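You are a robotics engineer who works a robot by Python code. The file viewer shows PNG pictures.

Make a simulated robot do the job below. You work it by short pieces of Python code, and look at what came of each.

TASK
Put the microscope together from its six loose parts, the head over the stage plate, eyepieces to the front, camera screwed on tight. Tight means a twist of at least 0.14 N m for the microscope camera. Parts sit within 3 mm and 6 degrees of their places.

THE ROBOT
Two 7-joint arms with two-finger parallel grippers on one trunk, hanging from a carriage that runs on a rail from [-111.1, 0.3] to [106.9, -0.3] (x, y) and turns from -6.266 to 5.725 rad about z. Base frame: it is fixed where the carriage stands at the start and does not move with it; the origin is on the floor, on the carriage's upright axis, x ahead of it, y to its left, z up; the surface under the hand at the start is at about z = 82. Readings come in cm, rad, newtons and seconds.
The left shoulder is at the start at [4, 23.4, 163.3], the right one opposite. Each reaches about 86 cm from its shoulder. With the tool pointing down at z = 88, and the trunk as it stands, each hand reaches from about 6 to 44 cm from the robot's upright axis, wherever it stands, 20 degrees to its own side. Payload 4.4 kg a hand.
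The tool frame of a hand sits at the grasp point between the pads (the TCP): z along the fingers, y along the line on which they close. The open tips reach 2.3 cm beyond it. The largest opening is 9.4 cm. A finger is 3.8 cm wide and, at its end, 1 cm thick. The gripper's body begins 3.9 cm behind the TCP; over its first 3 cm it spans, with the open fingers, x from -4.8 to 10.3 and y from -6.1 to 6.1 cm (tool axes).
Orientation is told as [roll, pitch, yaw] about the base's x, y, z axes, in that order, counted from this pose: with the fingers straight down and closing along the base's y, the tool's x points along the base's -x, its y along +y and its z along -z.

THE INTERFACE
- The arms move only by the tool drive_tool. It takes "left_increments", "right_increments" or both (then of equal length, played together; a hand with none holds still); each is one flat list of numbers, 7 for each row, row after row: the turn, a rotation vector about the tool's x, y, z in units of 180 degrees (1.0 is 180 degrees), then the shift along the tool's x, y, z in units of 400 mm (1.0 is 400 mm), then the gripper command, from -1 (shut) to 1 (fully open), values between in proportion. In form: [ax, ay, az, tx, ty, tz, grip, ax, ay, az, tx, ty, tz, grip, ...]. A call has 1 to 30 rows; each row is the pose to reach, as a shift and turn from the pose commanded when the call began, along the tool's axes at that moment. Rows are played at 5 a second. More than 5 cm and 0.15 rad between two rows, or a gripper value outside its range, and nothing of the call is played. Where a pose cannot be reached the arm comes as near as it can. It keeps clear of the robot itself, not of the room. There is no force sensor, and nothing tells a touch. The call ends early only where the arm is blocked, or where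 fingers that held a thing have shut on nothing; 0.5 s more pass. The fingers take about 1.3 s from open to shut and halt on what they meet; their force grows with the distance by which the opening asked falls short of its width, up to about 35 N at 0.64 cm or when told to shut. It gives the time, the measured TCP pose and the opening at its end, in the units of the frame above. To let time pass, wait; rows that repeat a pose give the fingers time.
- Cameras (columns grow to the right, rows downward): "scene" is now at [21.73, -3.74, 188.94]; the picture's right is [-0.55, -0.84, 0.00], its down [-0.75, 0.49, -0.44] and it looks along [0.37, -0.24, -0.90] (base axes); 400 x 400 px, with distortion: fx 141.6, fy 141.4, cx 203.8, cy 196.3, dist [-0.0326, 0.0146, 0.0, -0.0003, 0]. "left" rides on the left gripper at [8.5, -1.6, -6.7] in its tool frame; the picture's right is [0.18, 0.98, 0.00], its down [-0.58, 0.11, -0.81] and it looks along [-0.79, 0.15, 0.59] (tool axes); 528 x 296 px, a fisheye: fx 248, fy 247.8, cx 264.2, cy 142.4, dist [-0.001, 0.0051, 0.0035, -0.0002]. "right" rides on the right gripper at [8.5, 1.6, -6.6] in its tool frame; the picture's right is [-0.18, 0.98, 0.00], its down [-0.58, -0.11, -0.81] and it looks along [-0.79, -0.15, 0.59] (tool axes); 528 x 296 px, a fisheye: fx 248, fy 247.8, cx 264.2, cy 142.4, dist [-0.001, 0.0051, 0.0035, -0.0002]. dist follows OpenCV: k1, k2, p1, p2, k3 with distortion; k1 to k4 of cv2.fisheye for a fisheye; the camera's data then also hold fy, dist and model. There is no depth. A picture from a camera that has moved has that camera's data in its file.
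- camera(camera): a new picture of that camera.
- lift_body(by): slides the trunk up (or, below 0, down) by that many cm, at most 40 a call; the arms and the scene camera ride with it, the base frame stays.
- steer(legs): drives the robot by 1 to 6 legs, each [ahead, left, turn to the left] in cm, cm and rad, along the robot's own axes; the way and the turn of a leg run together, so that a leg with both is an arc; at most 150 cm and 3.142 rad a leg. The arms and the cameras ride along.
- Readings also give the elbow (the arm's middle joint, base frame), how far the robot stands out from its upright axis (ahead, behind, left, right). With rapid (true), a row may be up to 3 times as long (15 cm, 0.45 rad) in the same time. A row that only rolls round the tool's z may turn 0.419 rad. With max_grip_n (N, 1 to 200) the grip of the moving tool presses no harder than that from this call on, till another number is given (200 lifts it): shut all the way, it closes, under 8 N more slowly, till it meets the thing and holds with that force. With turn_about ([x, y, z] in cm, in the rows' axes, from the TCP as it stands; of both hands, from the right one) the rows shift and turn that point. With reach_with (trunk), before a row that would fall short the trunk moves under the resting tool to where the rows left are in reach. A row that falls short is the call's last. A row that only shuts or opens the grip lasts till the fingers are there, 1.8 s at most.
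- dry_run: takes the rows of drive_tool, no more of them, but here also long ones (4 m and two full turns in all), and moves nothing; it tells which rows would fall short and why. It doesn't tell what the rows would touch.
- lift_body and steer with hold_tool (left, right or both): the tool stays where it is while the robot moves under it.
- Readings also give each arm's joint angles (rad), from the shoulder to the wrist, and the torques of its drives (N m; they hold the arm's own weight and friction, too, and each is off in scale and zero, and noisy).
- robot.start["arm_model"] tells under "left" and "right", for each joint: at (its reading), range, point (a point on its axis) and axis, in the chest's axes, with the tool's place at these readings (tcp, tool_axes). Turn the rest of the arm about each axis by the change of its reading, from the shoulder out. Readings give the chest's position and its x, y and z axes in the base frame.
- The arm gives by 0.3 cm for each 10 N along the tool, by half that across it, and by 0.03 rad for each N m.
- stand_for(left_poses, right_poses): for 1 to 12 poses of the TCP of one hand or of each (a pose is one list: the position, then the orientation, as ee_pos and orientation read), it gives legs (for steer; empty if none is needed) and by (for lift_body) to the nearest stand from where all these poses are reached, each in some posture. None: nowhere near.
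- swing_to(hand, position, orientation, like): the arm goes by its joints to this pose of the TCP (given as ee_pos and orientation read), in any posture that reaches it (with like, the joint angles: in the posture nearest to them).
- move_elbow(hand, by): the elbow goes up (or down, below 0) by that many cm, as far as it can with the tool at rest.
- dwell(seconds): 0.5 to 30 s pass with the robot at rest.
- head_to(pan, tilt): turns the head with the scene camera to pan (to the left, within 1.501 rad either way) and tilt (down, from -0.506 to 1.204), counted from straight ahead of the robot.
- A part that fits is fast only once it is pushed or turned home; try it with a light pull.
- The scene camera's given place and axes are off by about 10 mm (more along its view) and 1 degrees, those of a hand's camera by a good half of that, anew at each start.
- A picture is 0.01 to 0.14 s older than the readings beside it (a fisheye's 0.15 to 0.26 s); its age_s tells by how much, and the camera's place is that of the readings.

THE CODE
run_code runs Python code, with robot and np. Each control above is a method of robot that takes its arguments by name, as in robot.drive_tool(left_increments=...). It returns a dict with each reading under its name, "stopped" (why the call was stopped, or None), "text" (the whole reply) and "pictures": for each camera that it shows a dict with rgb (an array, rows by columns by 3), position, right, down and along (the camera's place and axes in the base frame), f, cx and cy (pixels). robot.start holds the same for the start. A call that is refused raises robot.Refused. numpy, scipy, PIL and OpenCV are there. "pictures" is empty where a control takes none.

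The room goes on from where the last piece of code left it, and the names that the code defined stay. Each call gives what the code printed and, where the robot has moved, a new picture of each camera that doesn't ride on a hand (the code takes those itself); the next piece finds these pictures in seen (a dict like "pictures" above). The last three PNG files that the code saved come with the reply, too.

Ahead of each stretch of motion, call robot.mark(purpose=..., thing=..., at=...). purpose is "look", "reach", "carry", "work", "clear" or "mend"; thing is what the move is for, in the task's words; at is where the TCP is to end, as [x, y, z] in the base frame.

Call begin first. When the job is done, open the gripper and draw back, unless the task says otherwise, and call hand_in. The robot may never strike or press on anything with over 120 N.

Request:
begin()

```text
The code runs in /workdir/runs/start0.
clock: 0.0
left_ee_pos: [38.68, 40.92, 115.35]
left_orientation: [-0.001, -0.002, 0.0]
left_width: 9.37
left_joint angles: [0.037, 0.827, -0.354, 1.738, 0.785, -1.464, 0.365]
left_joint torques: [7.17, 9.37, 5.22, 3.47, 0.03, -0.13, -0.02]
left_elbow: [7.85, 50.61, 137.26]
right_ee_pos: [32.11, -31.16, 115.78]
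right_orientation: [0.0, -0.001, -0.001]
right_width: 9.4
right_joint angles: [-0.197, 0.382, -0.063, 2.016, 0.368, -1.766, 0.22]
right_joint torques: [7.75, 5.52, 2.82, 9.98, -0.02, -0.04, -0.1]
right_elbow: [0.25, -37.09, 128.8]
trunk travel left (down, up): [-77.0, 0.0]
robot x, y, heading: [0.27, 0.12, -0.001]
stands out: [43.7, 9.4, 58.5, 44.2]
chest position: [-0.01, -0.1, 163.28]
chest axes: [[1.0, 0.0, 0.0], [0.0, 1.0, 0.0], [0.0, 0.0, 1.0]]
head pan, tilt: [-0.578, 1.117]
at 0 s; pictures: scene
```

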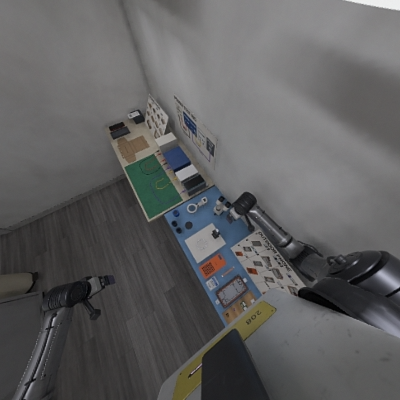

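```python
import cv2, json
from PIL import Image
print(robot.start.keys())
def save(p,name,scale=1,crop=None):
    im=p['rgb'] if isinstance(p,dict) else p
    if crop: im=im[crop[1]:crop[3],crop[0]:crop[2]]
    im=cv2.resize(im,None,fx=scale,fy=scale,interpolation=cv2.INTER_CUBIC)
    Image.fromarray(im).save(name)
S=robot.camera(camera='scene'); print(S['text'])
s0=S['pictures']['scene']
print({k:v for k,v in s0.items() if k!='rgb'})
save(s0,'s.png',7,(150,170,290,330))
r0=robot.camera(camera='right')['pictures']['right']
l0=robot.camera(camera='left')['pictures']['left']
print({k:v for k,v in r0.items() if k!='rgb'})
save(r0,'r.png',2.5);save(l0,'l.png',2)
print(robot.start['arm_model'])
```

```text
dict_keys(['stopped', 'text', 'clock', 'left_ee_pos', 'left_orientation', 'left_width', 'left_joint angles', 'left_joint torques', 'left_elbow', 'right_ee_pos', 'right_orientation', 'right_width', 'right_joint angles', 'right_joint torques', 'right_elbow', 'trunk travel left (down, up)', 'robot x, y, heading', 'stands out', 'chest position', 'chest axes', 'head pan, tilt', 'pictures', 'arm_model'])
taken
{'position': array([ 21.73,  -3.74, 188.94]), 'right': array([-0.5462, -0.8376,  0.    ]), 'down': array([-0.7532,  0.4912, -0.4376]), 'along': array([ 0.3665, -0.239 , -0.8992]), 'f': 141.6, 'cx': 203.8, 'cy': 196.3, 'fy': 141.4, 'dist': array([-0.0326,  0.0146,  0.    , -0.0003,  0.    ]), 'model': 'radial', 'age_s': 0.101}
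{'position': array([ 23.87, -29.81, 122.31]), 'right': array([1.841e-01, 9.829e-01, 2.000e-04]), 'down': array([ 0.5816, -0.1092,  0.8061]), 'along': array([ 0.7924, -0.1483, -0.5918]), 'f': 248.0, 'cx': 264.2, 'cy': 142.4, 'fy': 247.8, 'dist': array([-0.001 ,  0.0051,  0.0035, -0.0002]), 'model': 'fisheye', 'age_s': 0.172}
{'left': {'at': [0.03613, 0.82816, -0.35483, 1.738, 0.78505, -1.46416, 0.36425], 'range': [[-1.15192, 2.96706], [-0.40143, 2.56563], [-2.56563, 2.56563], [0.03491, 2.51327], [-2.86234, 2.86234], [-2.00713, 2.00713], [-3.00197, 3.00197]], 'point': [[4.0, 16.14, 0.0], [4.0, 23.43, 0.0], [4.27, 31.71, -7.59], [7.88, 50.29, -26.0], [18.12, 48.75, -29.31], [38.69, 40.91, -31.66], [38.69, 40.91, -37.16]], 'axis': [[0.0, -1.0, 0.0], [0.9993, 0.0, 0.0362], [-0.0245, -0.7366, 0.6758], [-0.3222, -0.6341, -0.7029], [-0.9291, 0.3543, 0.1063], [-0.3563, -0.9344, 0.0], [-0.0001, 0.0, 1.0]], 'slides': [False, False, False, False, False, False, False], 'tcp': [38.69, 40.91, -47.86], 'tool_axes': [[-1.0, 0.0, -0.0001], [0.0, 1.0, 0.0], [0.0001, 0.0, -1.0]]}, 'right': {'at': [-0.19775, 0.3824, -0.06301, 2.01498, 0.36792, -1.7654, 0.21904], 'range': [[-1.15192, 2.96706], [-0.40143, 2.56563], [-2.56563, 2.56563], [0.03491, 2.51327], [-2.86234, 2.86234], [-2.00713, 2.00713], [-3.00197, 3.00197]], 'point': [[4.0, -16.14, 0.0], [4.0, -23.44, 0.0], [1.95, -27.63, -10.22], [0.22, -37.23, -34.75], [10.99, -35.98, -35.6], [32.19, -31.27, -31.33], [32.19, -31.27, -36.83]], 'axis': [[0.0, -1.0, 0.0], [-0.9805, 0.0, 0.1965], [-0.1823, -0.3732, -0.9097], [0.1348, -0.9259, 0.3528], [0.9578, 0.2131, 0.1931], [0.2172, -0.9761, -0.0001], [-0.0004, 0.0, -1.0]], 'slides': [False, False, False, False, False, False, False], 'tcp': [32.18, -31.27, -47.53], 'tool_axes': [[-1.0, 0.0001, 0.0004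], [0.0001, 1.0, 0.0], [-0.0004, 0.0, -1.0]]}}
at 0 s; pictures: s.png, r.png, l.png
```

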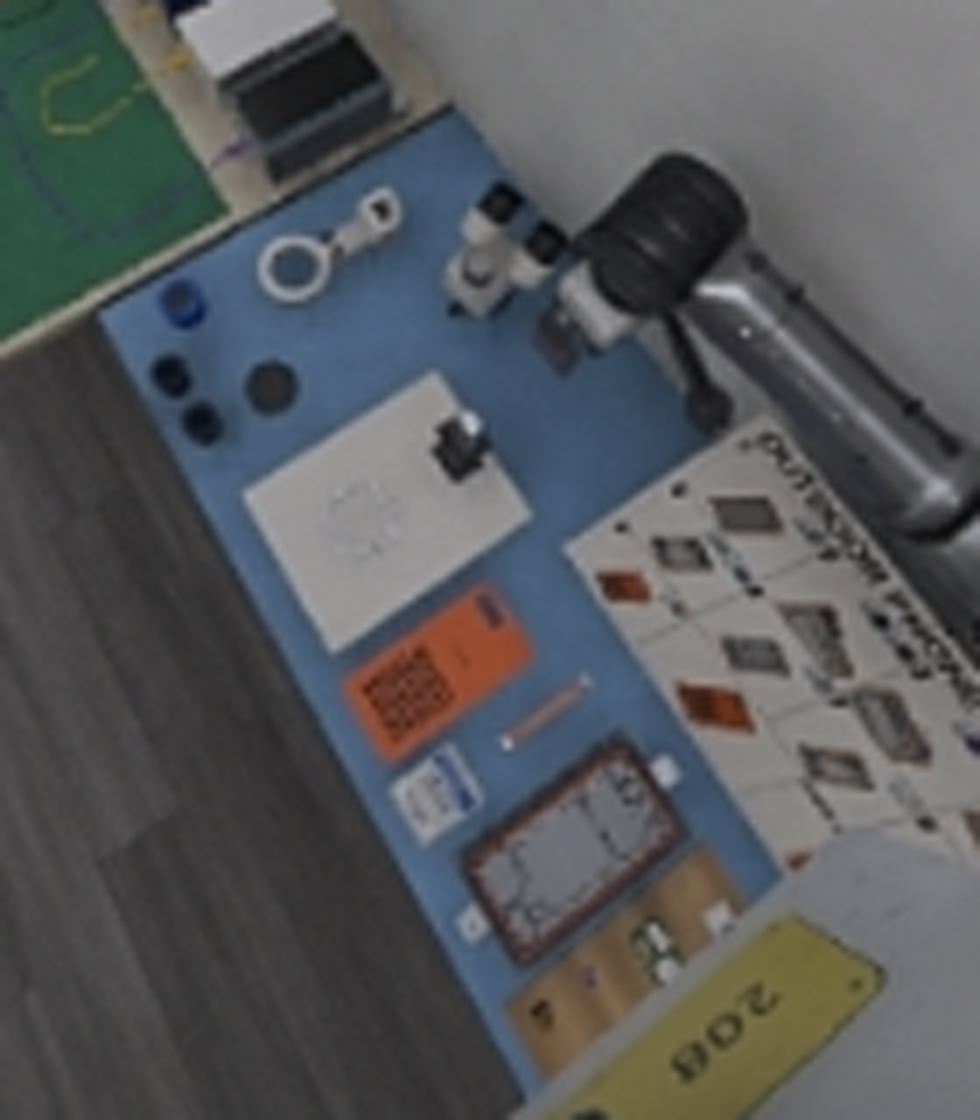

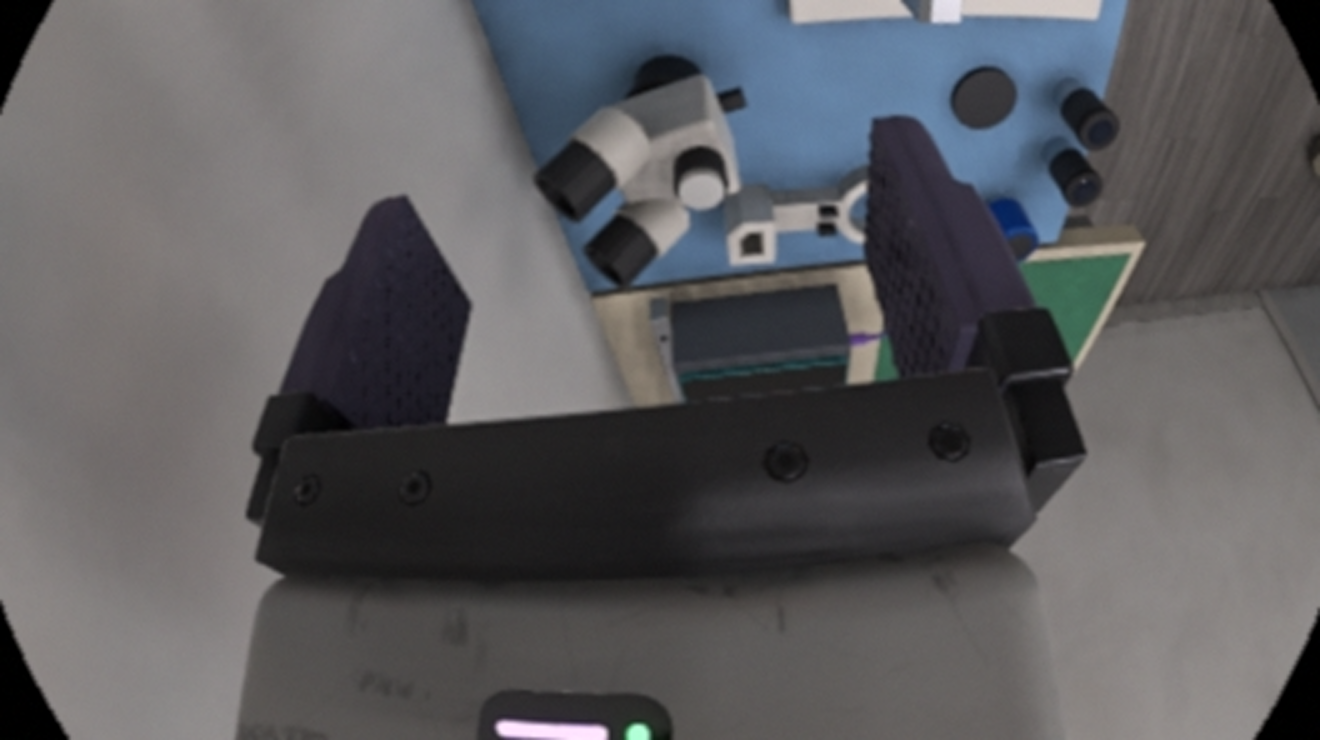

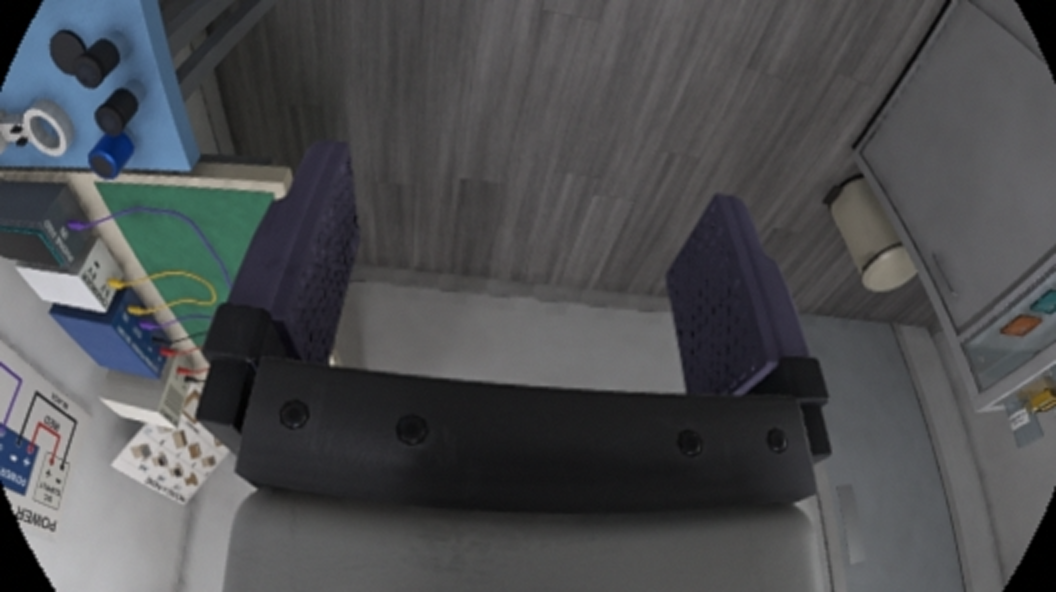

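```python
from scipy.spatial.transform import Rotation as Rot
from scipy.optimize import least_squares
np.set_printoptions(precision=3,suppress=True,linewidth=160)
def Kof(p): return np.array([[p['f'],0,p['cx']],[0,p['fy'],p['cy']],[0,0,1.]])
def Rof(p): return np.stack([p['right'],p['down'],p['along']],1)
def ray(p,uv):
    uv=np.array(uv,float).reshape(-1,1,2)
    if p['model']=='fisheye':
        d=(uv[:,0]-[p['cx'],p['cy']])/[p['f'],p['fy']]
        rd=np.linalg.norm(d,axis=1); th=rd.copy(); k=p['dist']
        for i in range(20): th=rd/(1+k[0]*th**2+k[1]*th**4+k[2]*th**6+k[3]*th**8)
        v=np.c_[d/np.maximum(rd,1e-9)[:,None]*np.sin(th)[:,None],np.cos(th)]
    else:
        n=cv2.undistortPoints(uv,Kof(p),np.array(p['dist']))[:,0]
        v=np.c_[n,np.ones(len(n))]
    v=v@Rof(p).T
    return v/np.linalg.norm(v,axis=1)[:,None]
def onz(p,uv,z):
    v=ray(p,uv); o=np.array(p['position'])
    return np.squeeze(o+v*((z-o[2])/v[:,2])[:,None])
def proj(p,P):
    P=np.array(P,float).reshape(-1,3)
    c=(P-p['position'])@Rof(p)
    if p['model']=='fisheye':
        r=np.hypot(c[:,0],c[:,1]); th=np.arctan2(r,c[:,2]);k=p['dist']
        td=th*(1+k[0]*th**2+k[1]*th**4+k[2]*th**6+k[3]*th**8)
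        return np.squeeze(c[:,:2]/np.maximum(r,1e-9)[:,None]*td[:,None]*[p['f'],p['fy']]+[p['cx'],p['cy']])
    return np.squeeze(cv2.projectPoints(c,np.zeros(3),np.zeros(3),Kof(p),np.array(p['dist']))[0])
def tri(*obs):
    A=np.zeros((3,3));b=np.zeros(3)
    for p,uv in obs:
        v=ray(p,uv)[0];M=np.eye(3)-np.outer(v,v);A+=M;b+=M@p['position']
    X=np.linalg.solve(A,b)
    return X,[np.round(proj(p,X)-uv,2) for p,uv in obs]
def sc(u,v): return (150+(u+.5)/7-.5,170+(v+.5)/7-.5)
def rc(u,v): return ((u+.5)/2.5-.5,(v+.5)/2.5-.5)
def lc(u,v): return ((u+.5)/2-.5,(v+.5)/2-.5)
print('plate',tri((s0,sc(272,387)),(r0,rc(984,98)),(l0,lc(66,50))))
print('eye1',tri((s0,sc(202,421)),(r0,rc(1099,130)),(l0,lc(87,71))))
print('eye2',tri((s0,sc(171,374)),(r0,rc(1083,189)),(l0,lc(109,119))))
print('cam',tri((s0,sc(181,298)),(r0,rc(1015,243)),(l0,lc(104,162))))
print('sleeve',tri((s0,sc(381,210)),(r0,rc(752,243))))
print('port',tri((s0,sc(480,268)),(r0,rc(701,187))))
print('tube1',tri((s0,sc(547,240)),(r0,rc(557,196))))
print('tube2',tri((s0,sc(503,199)),(r0,rc(605,265))))
print('base corner1',tri((s0,sc(243,494)),(r0,rc(1099,16))))
print('base corner2',tri((s0,sc(437,371)),(r0,rc(792,20))))
for n,uv,z in [('c3',(335,654),83.5),('c4',(531,515),83.5),('col',(468,422),100),('mat1',(98,313),82),('mat2',(453,106),82),('ring',(294,268),84),('well',(362,520),83.5),('board',(565,548),82),('board',(770,415),105)]:
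    print(n,onz(s0,sc(*uv),z))
save(r0,'r.png',6,(200,0,370,130));save(r0,'r2.png',8,(350,0,470,120));save(l0,'l.png',8,(0,0,120,110))
```

```text
plate (array([50.973, -8.707, 81.023]), [array([0.04, 0.93]), array([-1.46,  5.22]), array([ 0.25, -2.08])])
eye1 (array([50.613, -0.508, 86.347]), [array([-0.2 ,  0.75]), array([-1.64,  5.18]), array([-0.14, -3.4 ])])
eye2 (array([56.826, -0.095, 86.196]), [array([-0.28,  0.76]), array([-1.64,  4.67]), array([-0.09, -3.09])])
cam (array([63.937, -4.927, 85.298]), [array([-0.25,  0.98]), array([-1.96,  4.98]), array([ 0.19, -2.55])])
sleeve (array([ 61.68 , -29.514,  83.472]), [array([-0.48,  0.89]), array([-2.89,  2.42])])
port (array([ 46.963, -32.194,  93.315]), [array([-0.4 ,  0.72]), array([-3.04,  2.53])])
tube1 (array([ 46.125, -40.595,  92.62 ]), [array([-0.14,  0.12]), array([-0.75,  0.37])])
tube2 (array([ 52.392, -39.261,  92.927]), [array([-0.28,  0.26]), array([-1.48,  0.76])])
base corner1 (array([42.233, -0.427, 82.53 ]), [array([0.26, 1.21]), array([-1.5 ,  4.02])])
base corner2 (array([ 42.233, -24.589,  82.274]), [array([-0.03,  1.07]), array([-2.11,  4.01])])
c3 [24.924 -0.679 83.5  ]
c4 [ 24.972 -24.338  83.5  ]
col [ 34.012 -21.209 100.   ]
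mat1 [69.435  3.234 82.   ]
mat2 [ 69.763 -46.019  82.   ]
ring [ 61.249 -17.935  84.   ]
well [34.017 -9.613 83.5  ]
board [ 20.488 -25.59   82.   ]
board [ 19.665 -42.1   105.   ]
at 0 s; pictures: r.png, r2.png, l.png
```

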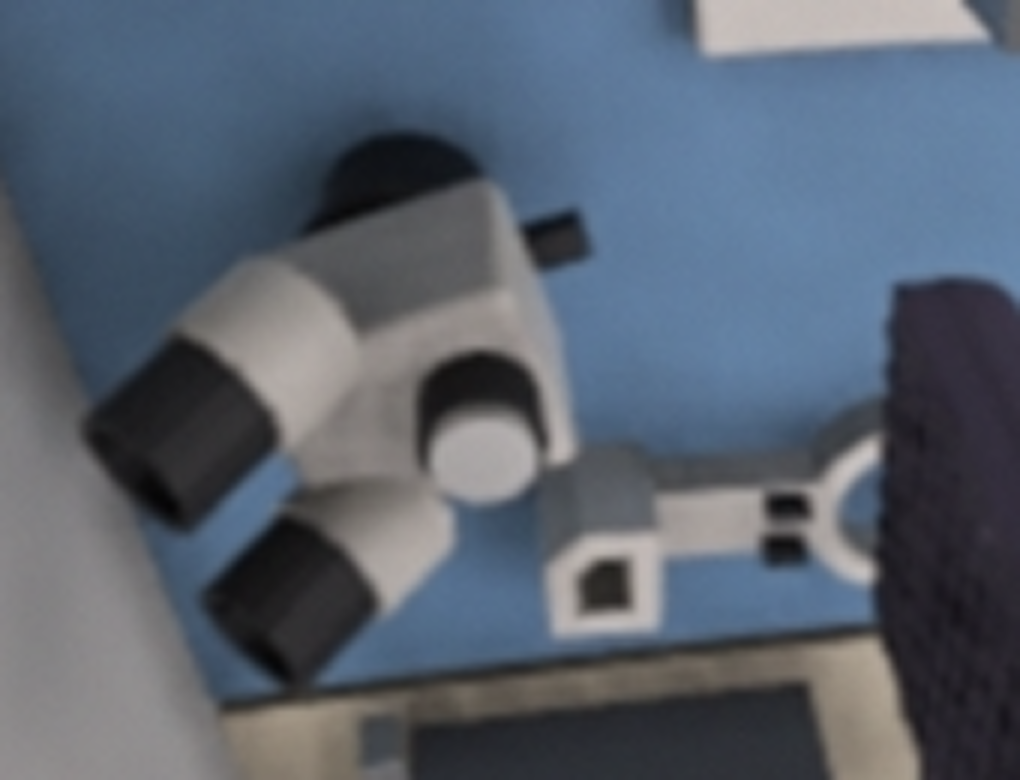

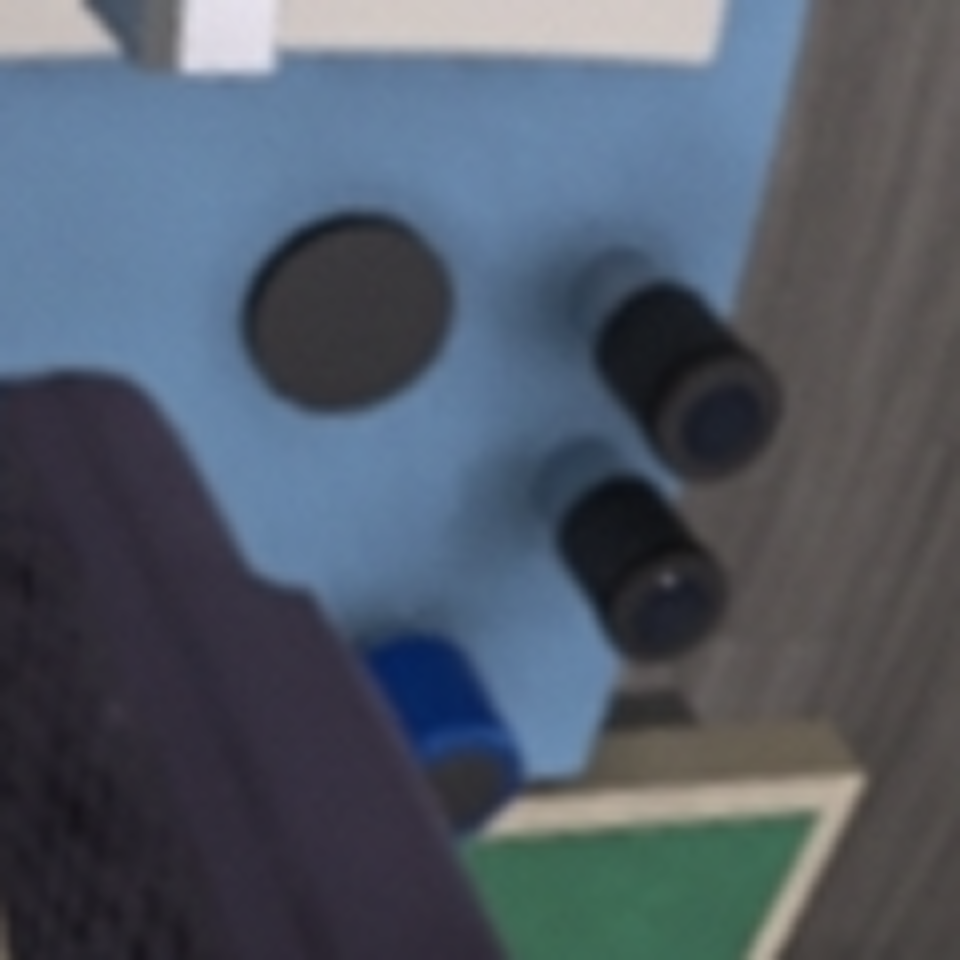

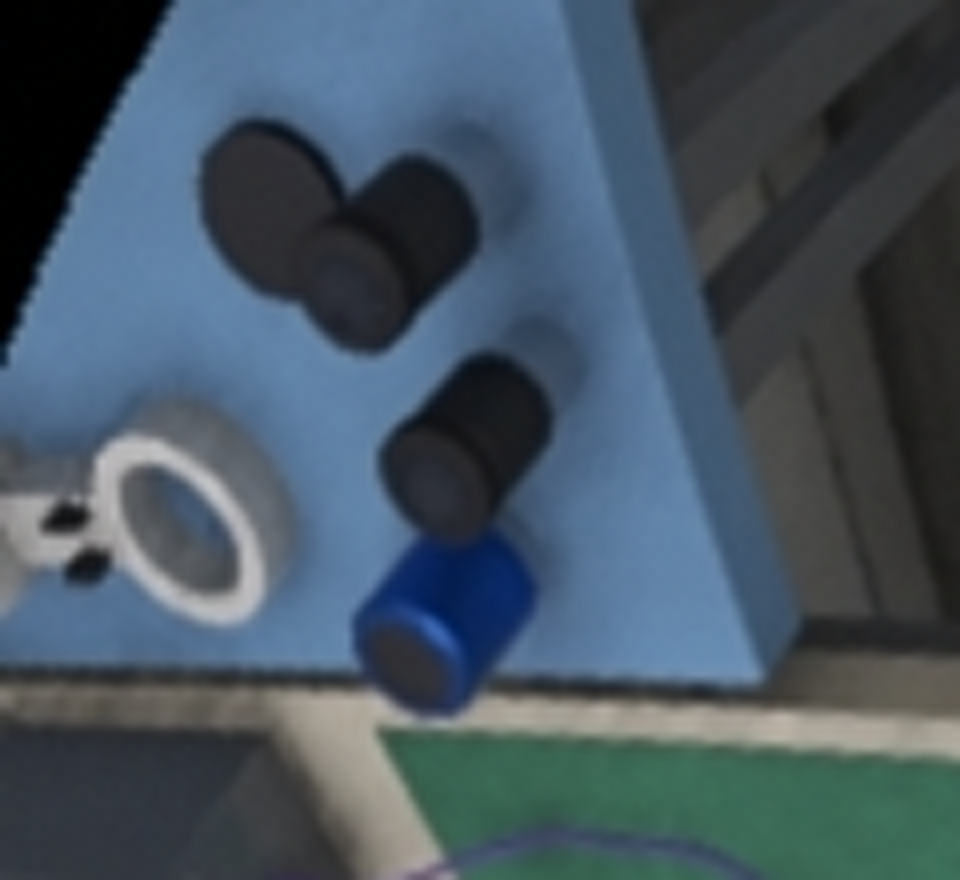

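```python
def shot(cam,n=6):
    ps=[robot.camera(camera=cam)['pictures'][cam] for i in range(n)]
    p=dict(ps[-1]); p['f32']=np.mean([q['rgb'].astype(np.float32) for q in ps],0); p['rgb']=np.clip(p['f32']+.5,0,255).astype(np.uint8)
    p['allpos']=np.array([q['position'] for q in ps])
    return p
s0=shot('scene',10); r0=shot('right',10); l0=shot('left',10)
print(r0['allpos'][:3], l0['position'])
save(s0,'s.png',10,(220,215,320,310))
save(s0,'s2.png',3)
save(s0,'s3.png',10,(100,85,190,165))
d=robot.dry_run(right_increments=[0,0,0,-10/40,20/40,10/40,1]); print(d)
print(robot.stand_for(right_poses=[[51,-8.7,83.5,0,0,0],[33.6,-9.6,85.5,0,0,0],[61.5,-23,83.5,0,0,-1.57],[33.6,-14.5,104,0,0,-1.57],[33.6,-9.6,110,0,0,0],[64,-5,85,0,0,0]]))
```

```text
[[ 23.87 -29.81 122.31]
 [ 23.87 -29.81 122.31]
 [ 23.87 -29.81 122.31]] [ 30.21  39.23 122.26]
{'stopped': None, 'text': 'every row is in reach', 'every row is in reach': '', 'pictures': {}}
{'stopped': None, 'text': 'legs: [[45.0, -0.12, 0.0]]\nby: -10.0', 'legs': [[45.0, -0.12, 0.0]], 'by': -10.0, 'pictures': {}}
at 0 s; pictures: scene, s.png, s2.png, s3.png
```

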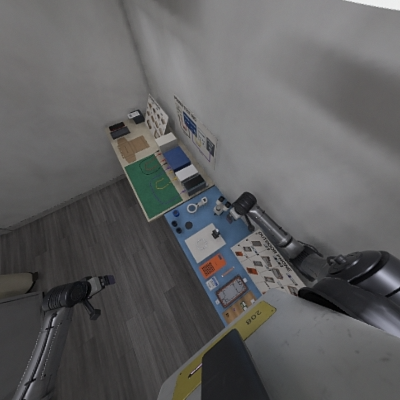

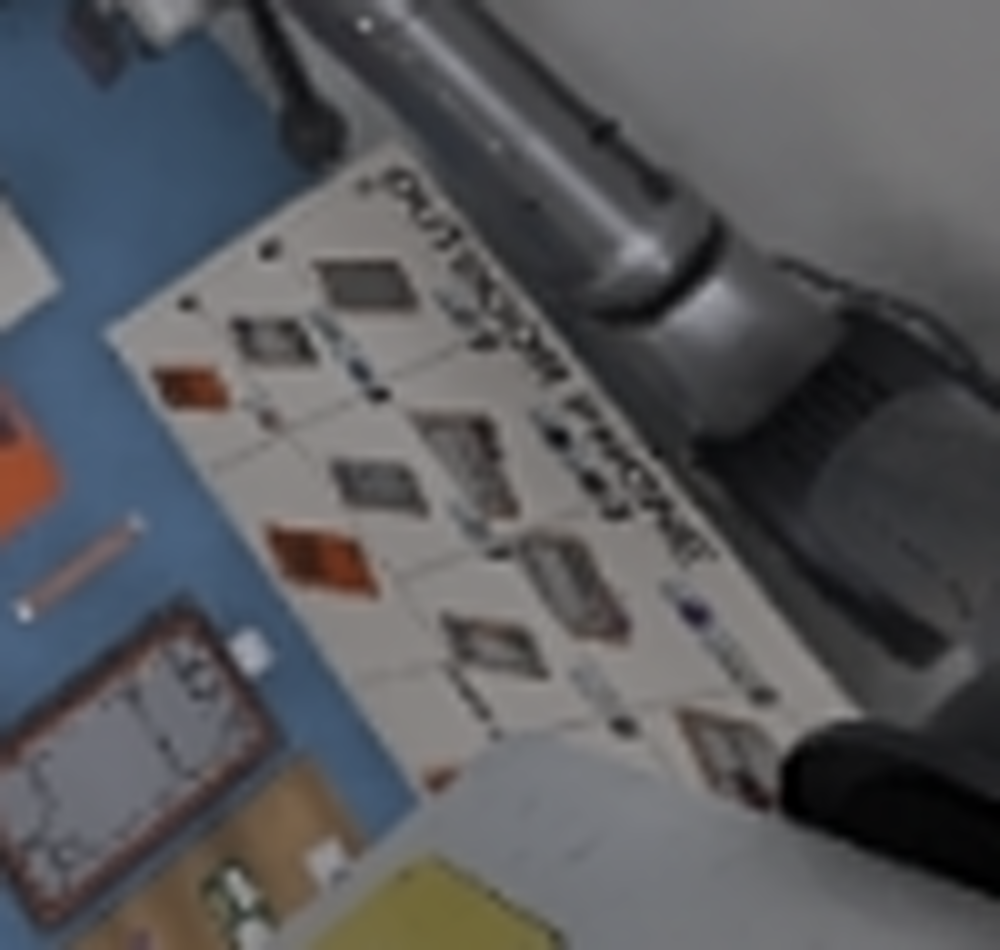

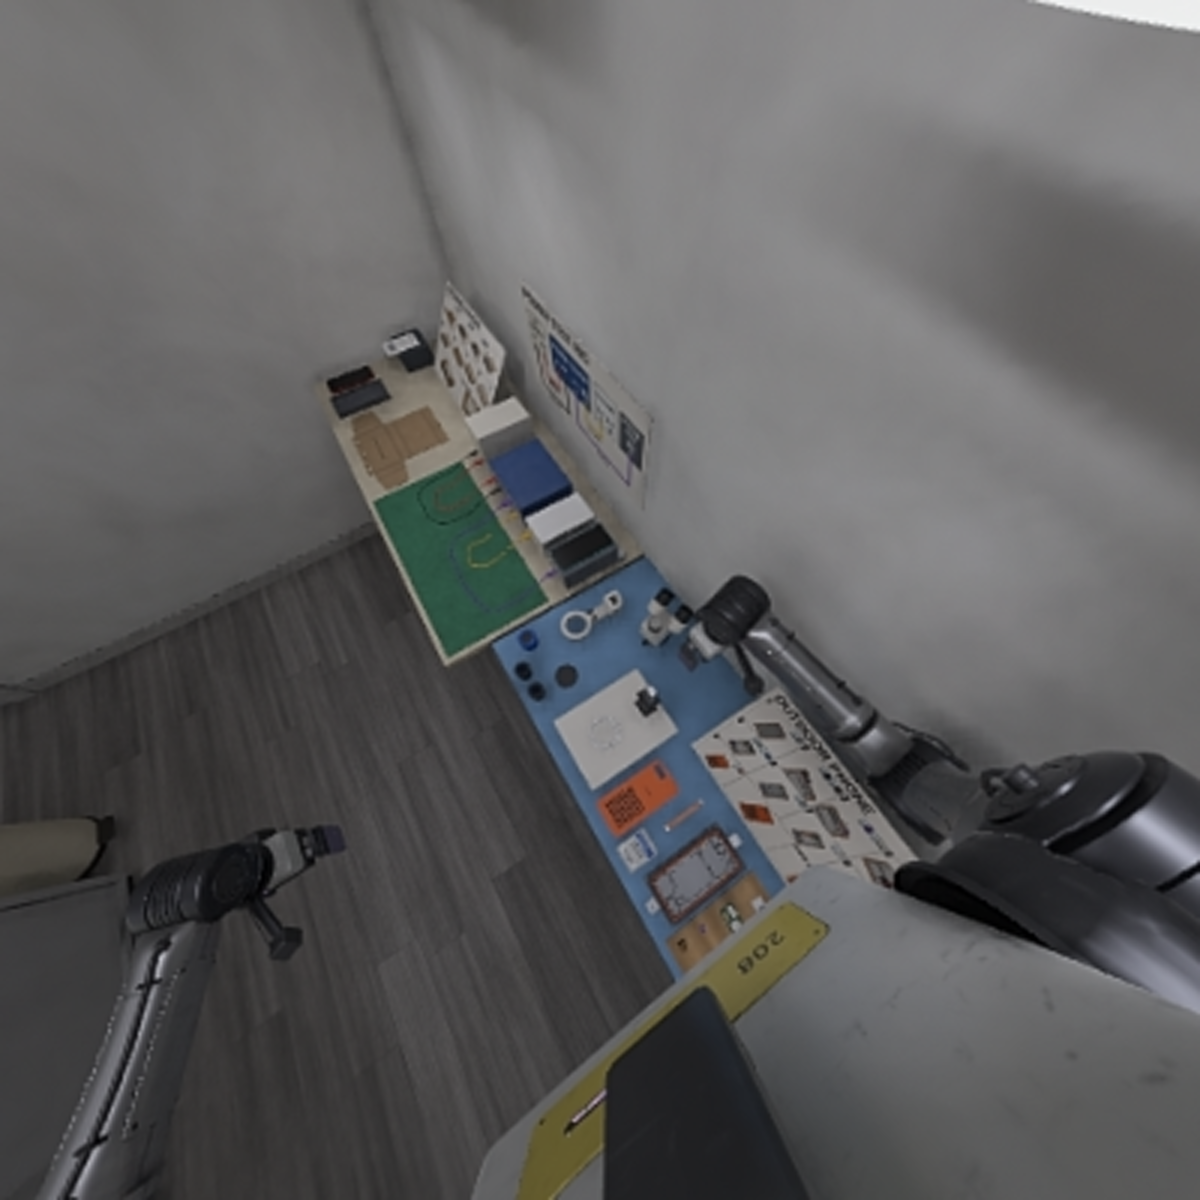

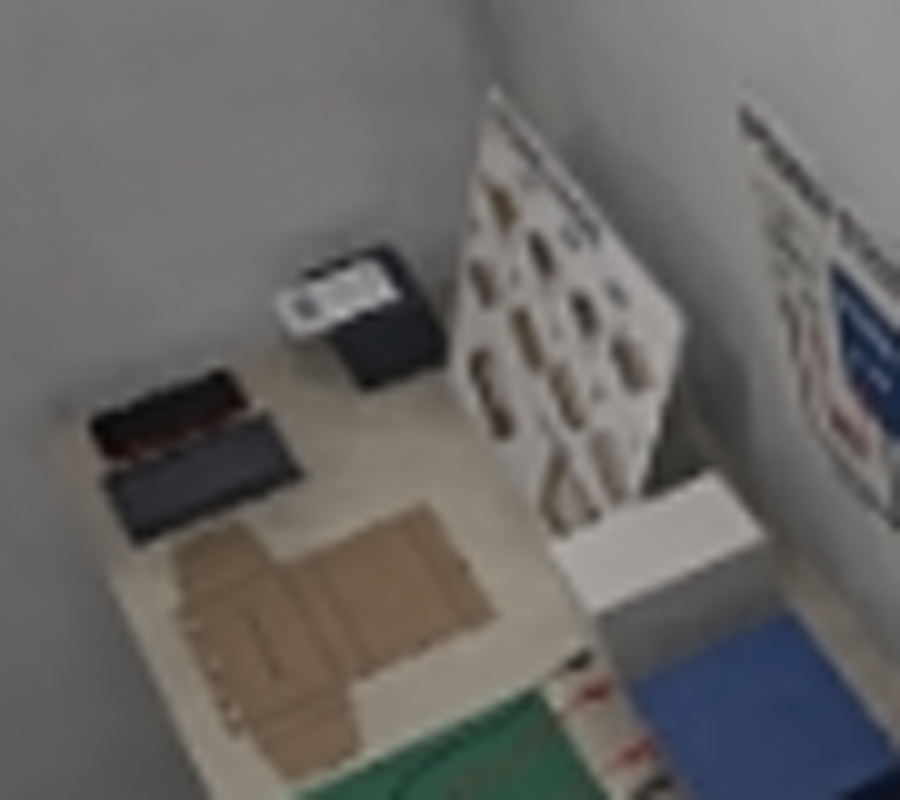

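```python
def sc2(u,v): return (220+(u+.5)/10-.5,215+(v+.5)/10-.5)
for b,t in [((212,468),(500,338)),((357,682),(770,688))]:
    B=onz(s0,sc2(*b),81.5); v=ray(s0,sc2(*t))[0]; k=(B[0]-21.73)/v[0]; print(B, s0['position']+k*v)
def sc3(u,v): return (100+(u+.5)/10-.5,85+(v+.5)/10-.5)
B=onz(s0,sc3(447,370),81.5); v=ray(s0,sc3(494,88))[0]; k=(B[0]-21.73)/v[0]; print(B, s0['position']+k*v)
AM=robot.start['arm_model']
def fk(hand,q):
    m=AM[hand]; R=np.eye(3); t=np.zeros(3); pts=[]; axs=[]
    for i in range(7):
        p=np.array(m['point'][i]); a=np.array(m['axis'][i]); a=a/np.linalg.norm(a)
        pts.append(R@p+t); axs.append(R@a)
        Ri=Rot.from_rotvec(a*(q[i]-m['at'][i])).as_matrix()
        t=t+R@(p-Ri@p); R=R@Ri
    return R@np.array(m['tcp'])+t, R@np.array(m['tool_axes']).T, np.array(pts), np.array(axs)
R0=np.diag([-1.,1,-1])
def Rtool(rpy): return Rot.from_euler('xyz',rpy).as_matrix()@R0
def Rz(a): return Rot.from_euler('z',a).as_matrix()
qs=np.array(AM['right']['at']); rng=np.array(AM['right']['range'])
qnom=np.array([0.036,0.83,-0.35,1.74,0.785,-1.46,0.36])
def ik(P,R,xc,th,H,q0=qs,w=0.02):
    Pc=Rz(-th)@(np.array(P)-[xc,0,H]); Rc=Rz(-th)@R
    def f(q):
        p,r,_,_=fk('right',q)
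        return np.r_[(p-Pc)/10,Rot.from_matrix(r@Rc.T).as_rotvec()*2,w*(q-q0)[:6]]
    s=least_squares(f,np.clip(q0,rng[:,0]+.06,rng[:,1]-.06),bounds=(rng[:,0]+.05,rng[:,1]-.05))
    p,r,pts,_=fk('right',s.x)
    return s.x,np.linalg.norm(s.fun[:3])*10,np.linalg.norm(s.fun[3:6])/2,Rz(th)@pts[3]+[xc,0,H]
poses={'plate':((51,-8.7,83.5),(0,0,0)),'well':((33.6,-9.6,85.5),(0,0,0)),'brk':((61.5,-23,83.5),(0,0,-1.57)),'col':((33.6,-14.5,104),(0,0,-1.57)),'head':((47,-33,92),(0,0,-1.3)),'ring':((33.6,-9.6,108),(0,0,1.57)),'eye':((57,0,86),(0,0,0)),'tube':((30.5,0,104),(-.6,0,0)),'cam':((64,-5,85),(0,0,0)),'port':((33.6,-11,110),(0,0,0))}
for st in [(0,.8,149),(-3,1.0,147),(0,1.3,150)]:
    print(st)
    for n,(P,o) in poses.items():
        q,e,er,el=ik(P,Rtool(o),*st); q2,e2,er2,el2=ik(P,Rtool(o),*st,q0=qnom)
        print('  ',n,q.round(2),round(e,2),round(er,3),el.round(0),el2.round(0))
```

```text
[  9.385 -26.317  81.5  ] [  9.385 -36.4   111.753]
[ -5.937 -26.068  81.5  ] [ -5.937 -32.593 119.824]
[183.557 -27.232  81.5  ] [183.557 -42.535 107.108]
(0, 0.8, 149)
   plate [-0.19  0.35  0.09  1.35  0.38 -1.21  0.63] 0.0 0.0 [ 26. -25. 114.] [ 35. -30. 119.]
   well [-0.55  0.3  -0.08  1.76  0.23 -1.18  0.94] 0.0 0.0 [ 16. -33. 117.] [ 30. -36. 121.]
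   brk [-0.07  0.51  0.34  0.93  0.57 -1.11  1.75] 0.0 0.0 [ 34. -26. 117.] [ 37. -30. 120.]
   col [-0.81  0.31  0.23  2.38  0.38 -1.59  2.44] 0.0 0.0 [ 12. -39. 122.] [ 26. -45. 130.]
   head [-0.61  0.3   0.69  1.62  0.61 -1.32  1.44] 0.0 0.0 [ 16. -36. 119.] [ 22. -44. 127.]
   ring [-0.66  0.38  0.1   2.46  0.38 -1.79 -0.53] 0.69 0.015 [ 17. -37. 120.] [ 40. -40. 132.]
   eye [ 0.07  0.34  0.01  1.2   0.35 -1.29  0.67] 0.0 0.0 [ 32. -18. 114.] [ 38. -22. 118.]
   tube [-0.37 -0.35 -0.    2.11 -0.87 -1.96  0.45] 0.88 0.073 [  4. -11. 115.] [ 47. -19. 123.]
   cam [ 0.2   0.41  0.09  0.9   0.41 -1.19  0.46] 0.01 0.0 [ 37. -17. 116.] [ 41. -20. 119.]
   port [-0.64  0.3   0.22  2.46  0.42 -1.87  0.91] 2.2 0.053 [ 15. -35. 119.] [ 40. -42. 134.]
(-3, 1.0, 147)
   plate [-0.36  0.38  0.31  1.42  0.49 -1.21  0.63] 0.0 0.0 [ 26. -25. 114.] [ 37. -29. 121.]
   well [-0.7   0.28  0.11  1.84  0.31 -1.16  0.97] 0.0 0.0 [ 17. -33. 118.] [ 35. -34. 123.]
   brk [-0.26  0.54  0.57  0.95  0.67 -1.12  1.72] 0.0 0.0 [ 33. -25. 116.] [ 37. -29. 121.]
   col [-0.93  0.14  0.51  2.42  0.48 -1.58  2.36] 0.0 0.0 [ 10. -37. 123.] [ 20. -43. 130.]
   head [-0.72  0.23  0.91  1.6   0.7  -1.32  1.39] 0.0 0.0 [ 16. -34. 119.] [ 46. -34. 141.]
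   ring [-0.78  0.22  0.45  2.46  0.51 -1.79 -0.66] 1.97 0.048 [ 14. -34. 119.] [ 51. -29. 144.]
   eye [-0.1   0.44  0.21  1.3   0.46 -1.31  0.69] 0.0 0.0 [ 32. -19. 113.] [ 40. -22. 119.]
   tube [-0.39 -0.35  0.21  2.24 -0.8  -1.96  0.42] 1.4 0.115 [  3. -11. 113.] [ 47. -19. 124.]
   cam [ 0.01  0.52  0.28  1.    0.53 -1.22  0.47] 0.0 0.0 [ 37. -17. 115.] [ 41. -20. 119.]
   port [-0.76  0.18  0.57  2.46  0.59 -1.85  0.82] 3.13 0.086 [ 13. -34. 119.] [ 52. -27. 148.]
(0, 1.3, 150)
   plate [-0.62  0.25  0.52  1.4   0.58 -1.01  0.65] 0.0 0.0 [ 29. -23. 119.] [ 42. -25. 126.]
   well [-0.9   0.17  0.16  1.75  0.3  -0.88  1.14] 0.0 0.0 [ 23. -30. 125.] [ 42. -27. 128.]
   brk [-0.54  0.41  0.83  0.86  0.84 -0.95  1.61] 0.0 0.0 [ 36. -22. 120.] [ 40. -24. 124.]
   col [-1.1  -0.27  0.68  2.33  0.5  -1.31  2.17] 0.0 0.0 [  7. -31. 131.] [  7. -31. 131.]
   head [-0.89  0.01  1.03  1.44  0.87 -1.08  1.29] 0.0 0.0 [ 19. -30. 125.] [ 51. -26. 140.]
   ring [-1.08  1.44 -0.61  2.46 -0.15 -0.94  1.28] 0.87 0.016 [ 58. -17. 145.] [ 59. -15. 144.]
   eye [-0.44  0.37  0.47  1.37  0.56 -1.16  0.74] 0.0 0.0 [ 35. -18. 118.] [ 45. -20. 125.]
   tube [-0.59 -0.35  0.34  2.28 -0.53 -1.96  0.71] 0.89 0.073 [  8. -16. 119.] [ 50. -15. 127.]
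   cam [-0.37  0.46  0.58  1.08  0.66 -1.09  0.49] 0.0 0.0 [ 39. -16. 118.] [ 45. -19. 124.]
   port [-1.1  -0.21  0.7   2.46  0.57 -1.45  0.7 ] 2.0 0.044 [ 10. -32. 131.] [ 59. -15. 146.]
at 0 s; pictures: none, as the robot has not moved
```

```python
from scipy.interpolate import CubicSpline, PchipInterpolator
class St: pass
C=St(); C.p=np.array([32.18,-31.27,115.76]); C.rpy=np.zeros(3); C.g=1.0; C.last=robot.start
LOG=[]; V={}
def gw(w): return float(np.clip(w/9.4*2-1,-1,1))
def plan(wps,v=3.0,w=0.12,g=None,gspan=(0,1),nmin=2,Rf=Rtool):
    P=np.array([C.p]+[np.array(a[0],float) for a in wps]); O=np.array([C.rpy]+[np.array(a[1],float) for a in wps])
    seg=[max(np.linalg.norm(P[i+1]-P[i])/v,np.linalg.norm(O[i+1]-O[i])/w,1e-3) for i in range(len(wps))]
    s=np.r_[0,np.cumsum(seg)]; f=PchipInterpolator(s,np.c_[P,O]) if len(wps)>1 else (lambda t: np.c_[P,O][0]+np.outer(t/s[-1],np.c_[P,O][1]-np.c_[P,O][0]))
    n=int(min(30,max(nmin,np.ceil(s[-1])+2 if s[-1]>2 else np.ceil(s[-1])+1)))
    wt=np.ones(n)
    if n>=5: wt[0]=wt[-1]=.35; wt[1]=wt[-2]=.75
    elif n>=3: wt[0]=wt[-1]=.6
    X=f(np.cumsum(wt)/wt.sum()*s[-1]); R=Rtool(C.rpy); rows=[]
    for i,x in enumerate(X):
        gg=C.g if g is None else C.g+(g-C.g)*np.clip(((i+1)/n-gspan[0])/(gspan[1]-gspan[0]),0,1)
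        rows.append(np.r_[Rot.from_matrix(R.T@Rtool(x[3:])).as_rotvec()/np.pi,R.T@(x[:3]-C.p)/40,gg])
    return np.array(rows),X
def report(r):
    C.last=r
    e=np.array(r['right_ee_pos'])-C.p; er=Rot.from_matrix(Rtool(r['right_orientation'])@Rtool(C.rpy).T).as_rotvec()
    q=np.array(r['right_joint angles']); pf,Rf,_,_=fk('right',q)
    LOG.append(dict(p=C.p.copy(),rpy=C.rpy.copy(),r={k:v for k,v in r.items() if k!='pictures'}))
    print(f"t={r['clock']} stop={r['stopped']} cmd={C.p} {C.rpy} err={e} rot={er} w={r['right_width']}")
    print('   fk-cmd',pf+np.array(r['chest position'])-C.p,'elbow',r['right_elbow'],'out',r['stands out'],'chest',r['chest position'],r['robot x, y, heading'])
    print('   q',q,'tau',r['right_joint torques'])
def go(*wps,dry=False,kw={},**k):
    rows,X=plan(wps,**k); flat=[float(a) for a in rows.ravel()]
    d=robot.dry_run(right_increments=flat)
    if dry or 'every row is in reach' not in d['text']:
        print('DRY:',len(rows),d['text']); return None
    r=robot.drive_tool(right_increments=flat,**kw)
    C.p=X[-1,:3].copy(); C.rpy=X[-1,3:].copy(); C.g=float(rows[-1,6]); report(r)
    if r['stopped']: print(r['text'])
    return r
def grip(g,n=1,**kw):
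    r=robot.drive_tool(right_increments=[0,0,0,0,0,0,float(g)]*n,**kw); C.g=g; report(r); return r
def view(name,n=8,scale=2.5):
    p=shot('right',n); p['cmd']=(C.p.copy(),C.rpy.copy()); p['read']={k:v for k,v in C.last.items() if k!='pictures'}; V[name]=p; save(p,'r.png',scale); return p
r0['cmd']=(C.p.copy(),C.rpy.copy()); r0['read']={k:v for k,v in robot.start.items() if k!='pictures'}; V['r0']=r0
robot.mark(purpose='reach',thing='stage plate',at=[51,-8.7,83.5])
r=go(((29,-18,112),(0,0,0)),((26.5,-9,102),(0,0,0)),g=gw(7.6))
print(r['text'])
r1=view('r1')
```

```text
t=2.9 stop=None cmd=[ 26.5  -9.  102. ] [0. 0. 0.] err=[-0.21 -0.04  0.15] rot=[-0.    -0.001 -0.002] w=7.61
   fk-cmd [-0.118 -0.148  0.048] elbow [-1.87, -23.91, 126.14] out [43.7, 9.4, 58.5, 30.3] chest [-0.01, -0.1, 163.28] [0.27, 0.12, -0.001]
   q [-0.227  0.047 -0.469  1.646 -0.061 -1.422  0.48 ] tau [4.23, -2.86, -0.85, 10.56, 0.13, -0.06, -0.14]
clock: 2.9
left_ee_pos: [38.68, 40.91, 115.35]
left_orientation: [-0.001, -0.002, 0.0]
left_width: 9.37
left_joint angles: [0.037, 0.827, -0.354, 1.738, 0.785, -1.464, 0.365]
left_joint torques: [6.71, 9.18, 5.17, 3.03, 0.02, -0.02, -0.03]
left_elbow: [7.85, 50.61, 137.26]
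right_ee_pos: [26.29, -9.04, 102.15]
right_orientation: [0.0, -0.001, -0.002]
right_width: 7.61
right_joint angles: [-0.227, 0.047, -0.469, 1.646, -0.061, -1.422, 0.48]
right_joint torques: [4.23, -2.86, -0.85, 10.56, 0.13, -0.06, -0.14]
right_elbow: [-1.87, -23.91, 126.14]
right joints allow a turn about the tool's z of: [0.698, -5.061]
trunk travel left (down, up): [-77.0, 0.0]
robot x, y, heading: [0.27, 0.12, -0.001]
stands out: [43.7, 9.4, 58.5, 30.3]
chest position: [-0.01, -0.1, 163.28]
chest axes: [[1.0, 0.0, 0.0], [0.0, 1.0, -0.0001], [0.0, 0.0001, 1.0]]
head pan, tilt: [-0.578, 1.117]
at 3 s; pictures: scene, r.png
```

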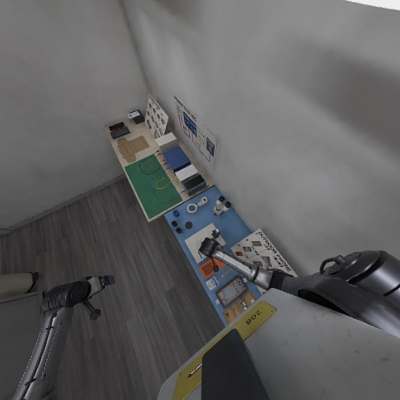

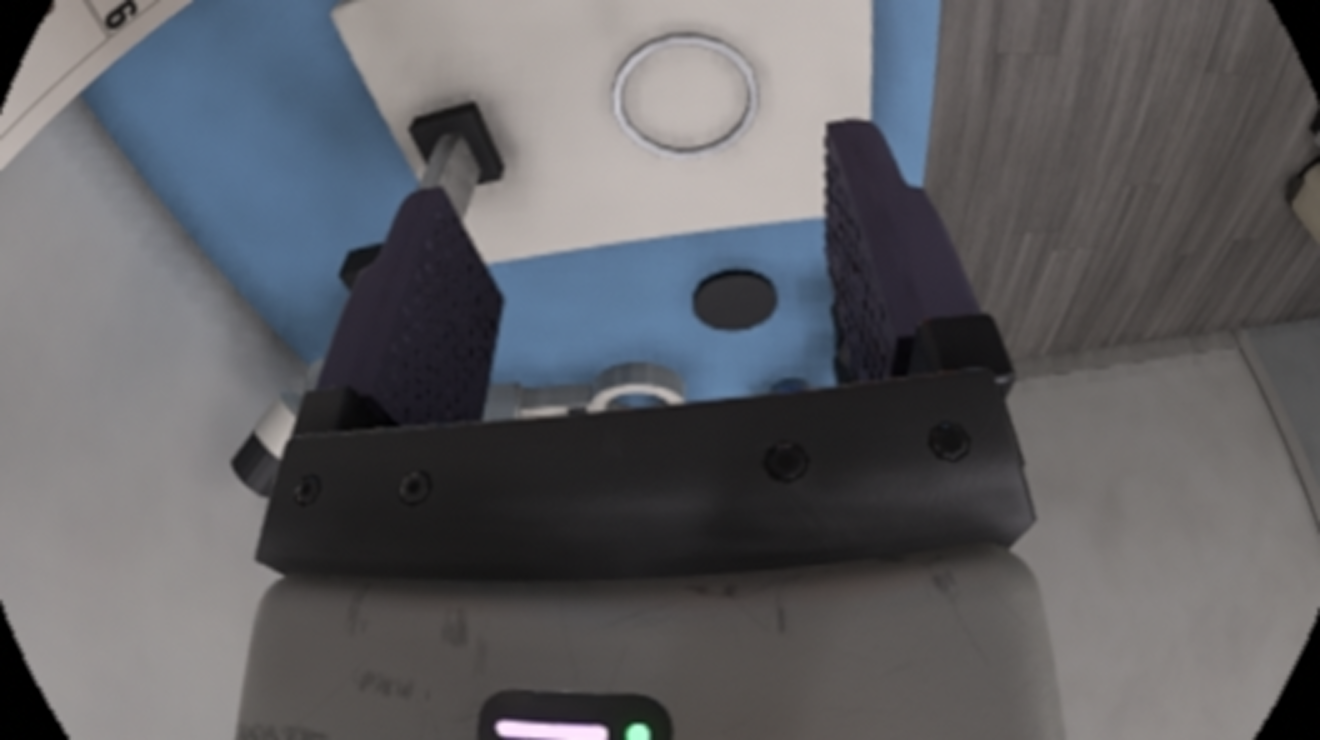

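```python
for a in [0.6,0.9,1.6,2.4,-1.6,-3.0]:
    print(a,robot.dry_run(right_increments=[0,0,a/np.pi,0,0,0,C.g])['text'])
s1=shot('scene',10)
save(r1,'r.png',5,(125,0,355,170)); save(s1,'s.png',7,(150,170,310,330))
print(r1['position'],r1['position']-np.array(C.last['right_ee_pos']))
```

```text
0.6 every row is in reach
0.9 every row is in reach
1.6 every row is in reach
2.4 every row is in reach
-1.6 every row is in reach
-3.0 every row is in reach
[ 18.    -7.72 108.58] [-8.29  1.32  6.43]
at 3 s; pictures: scene, r.png, s.png
```

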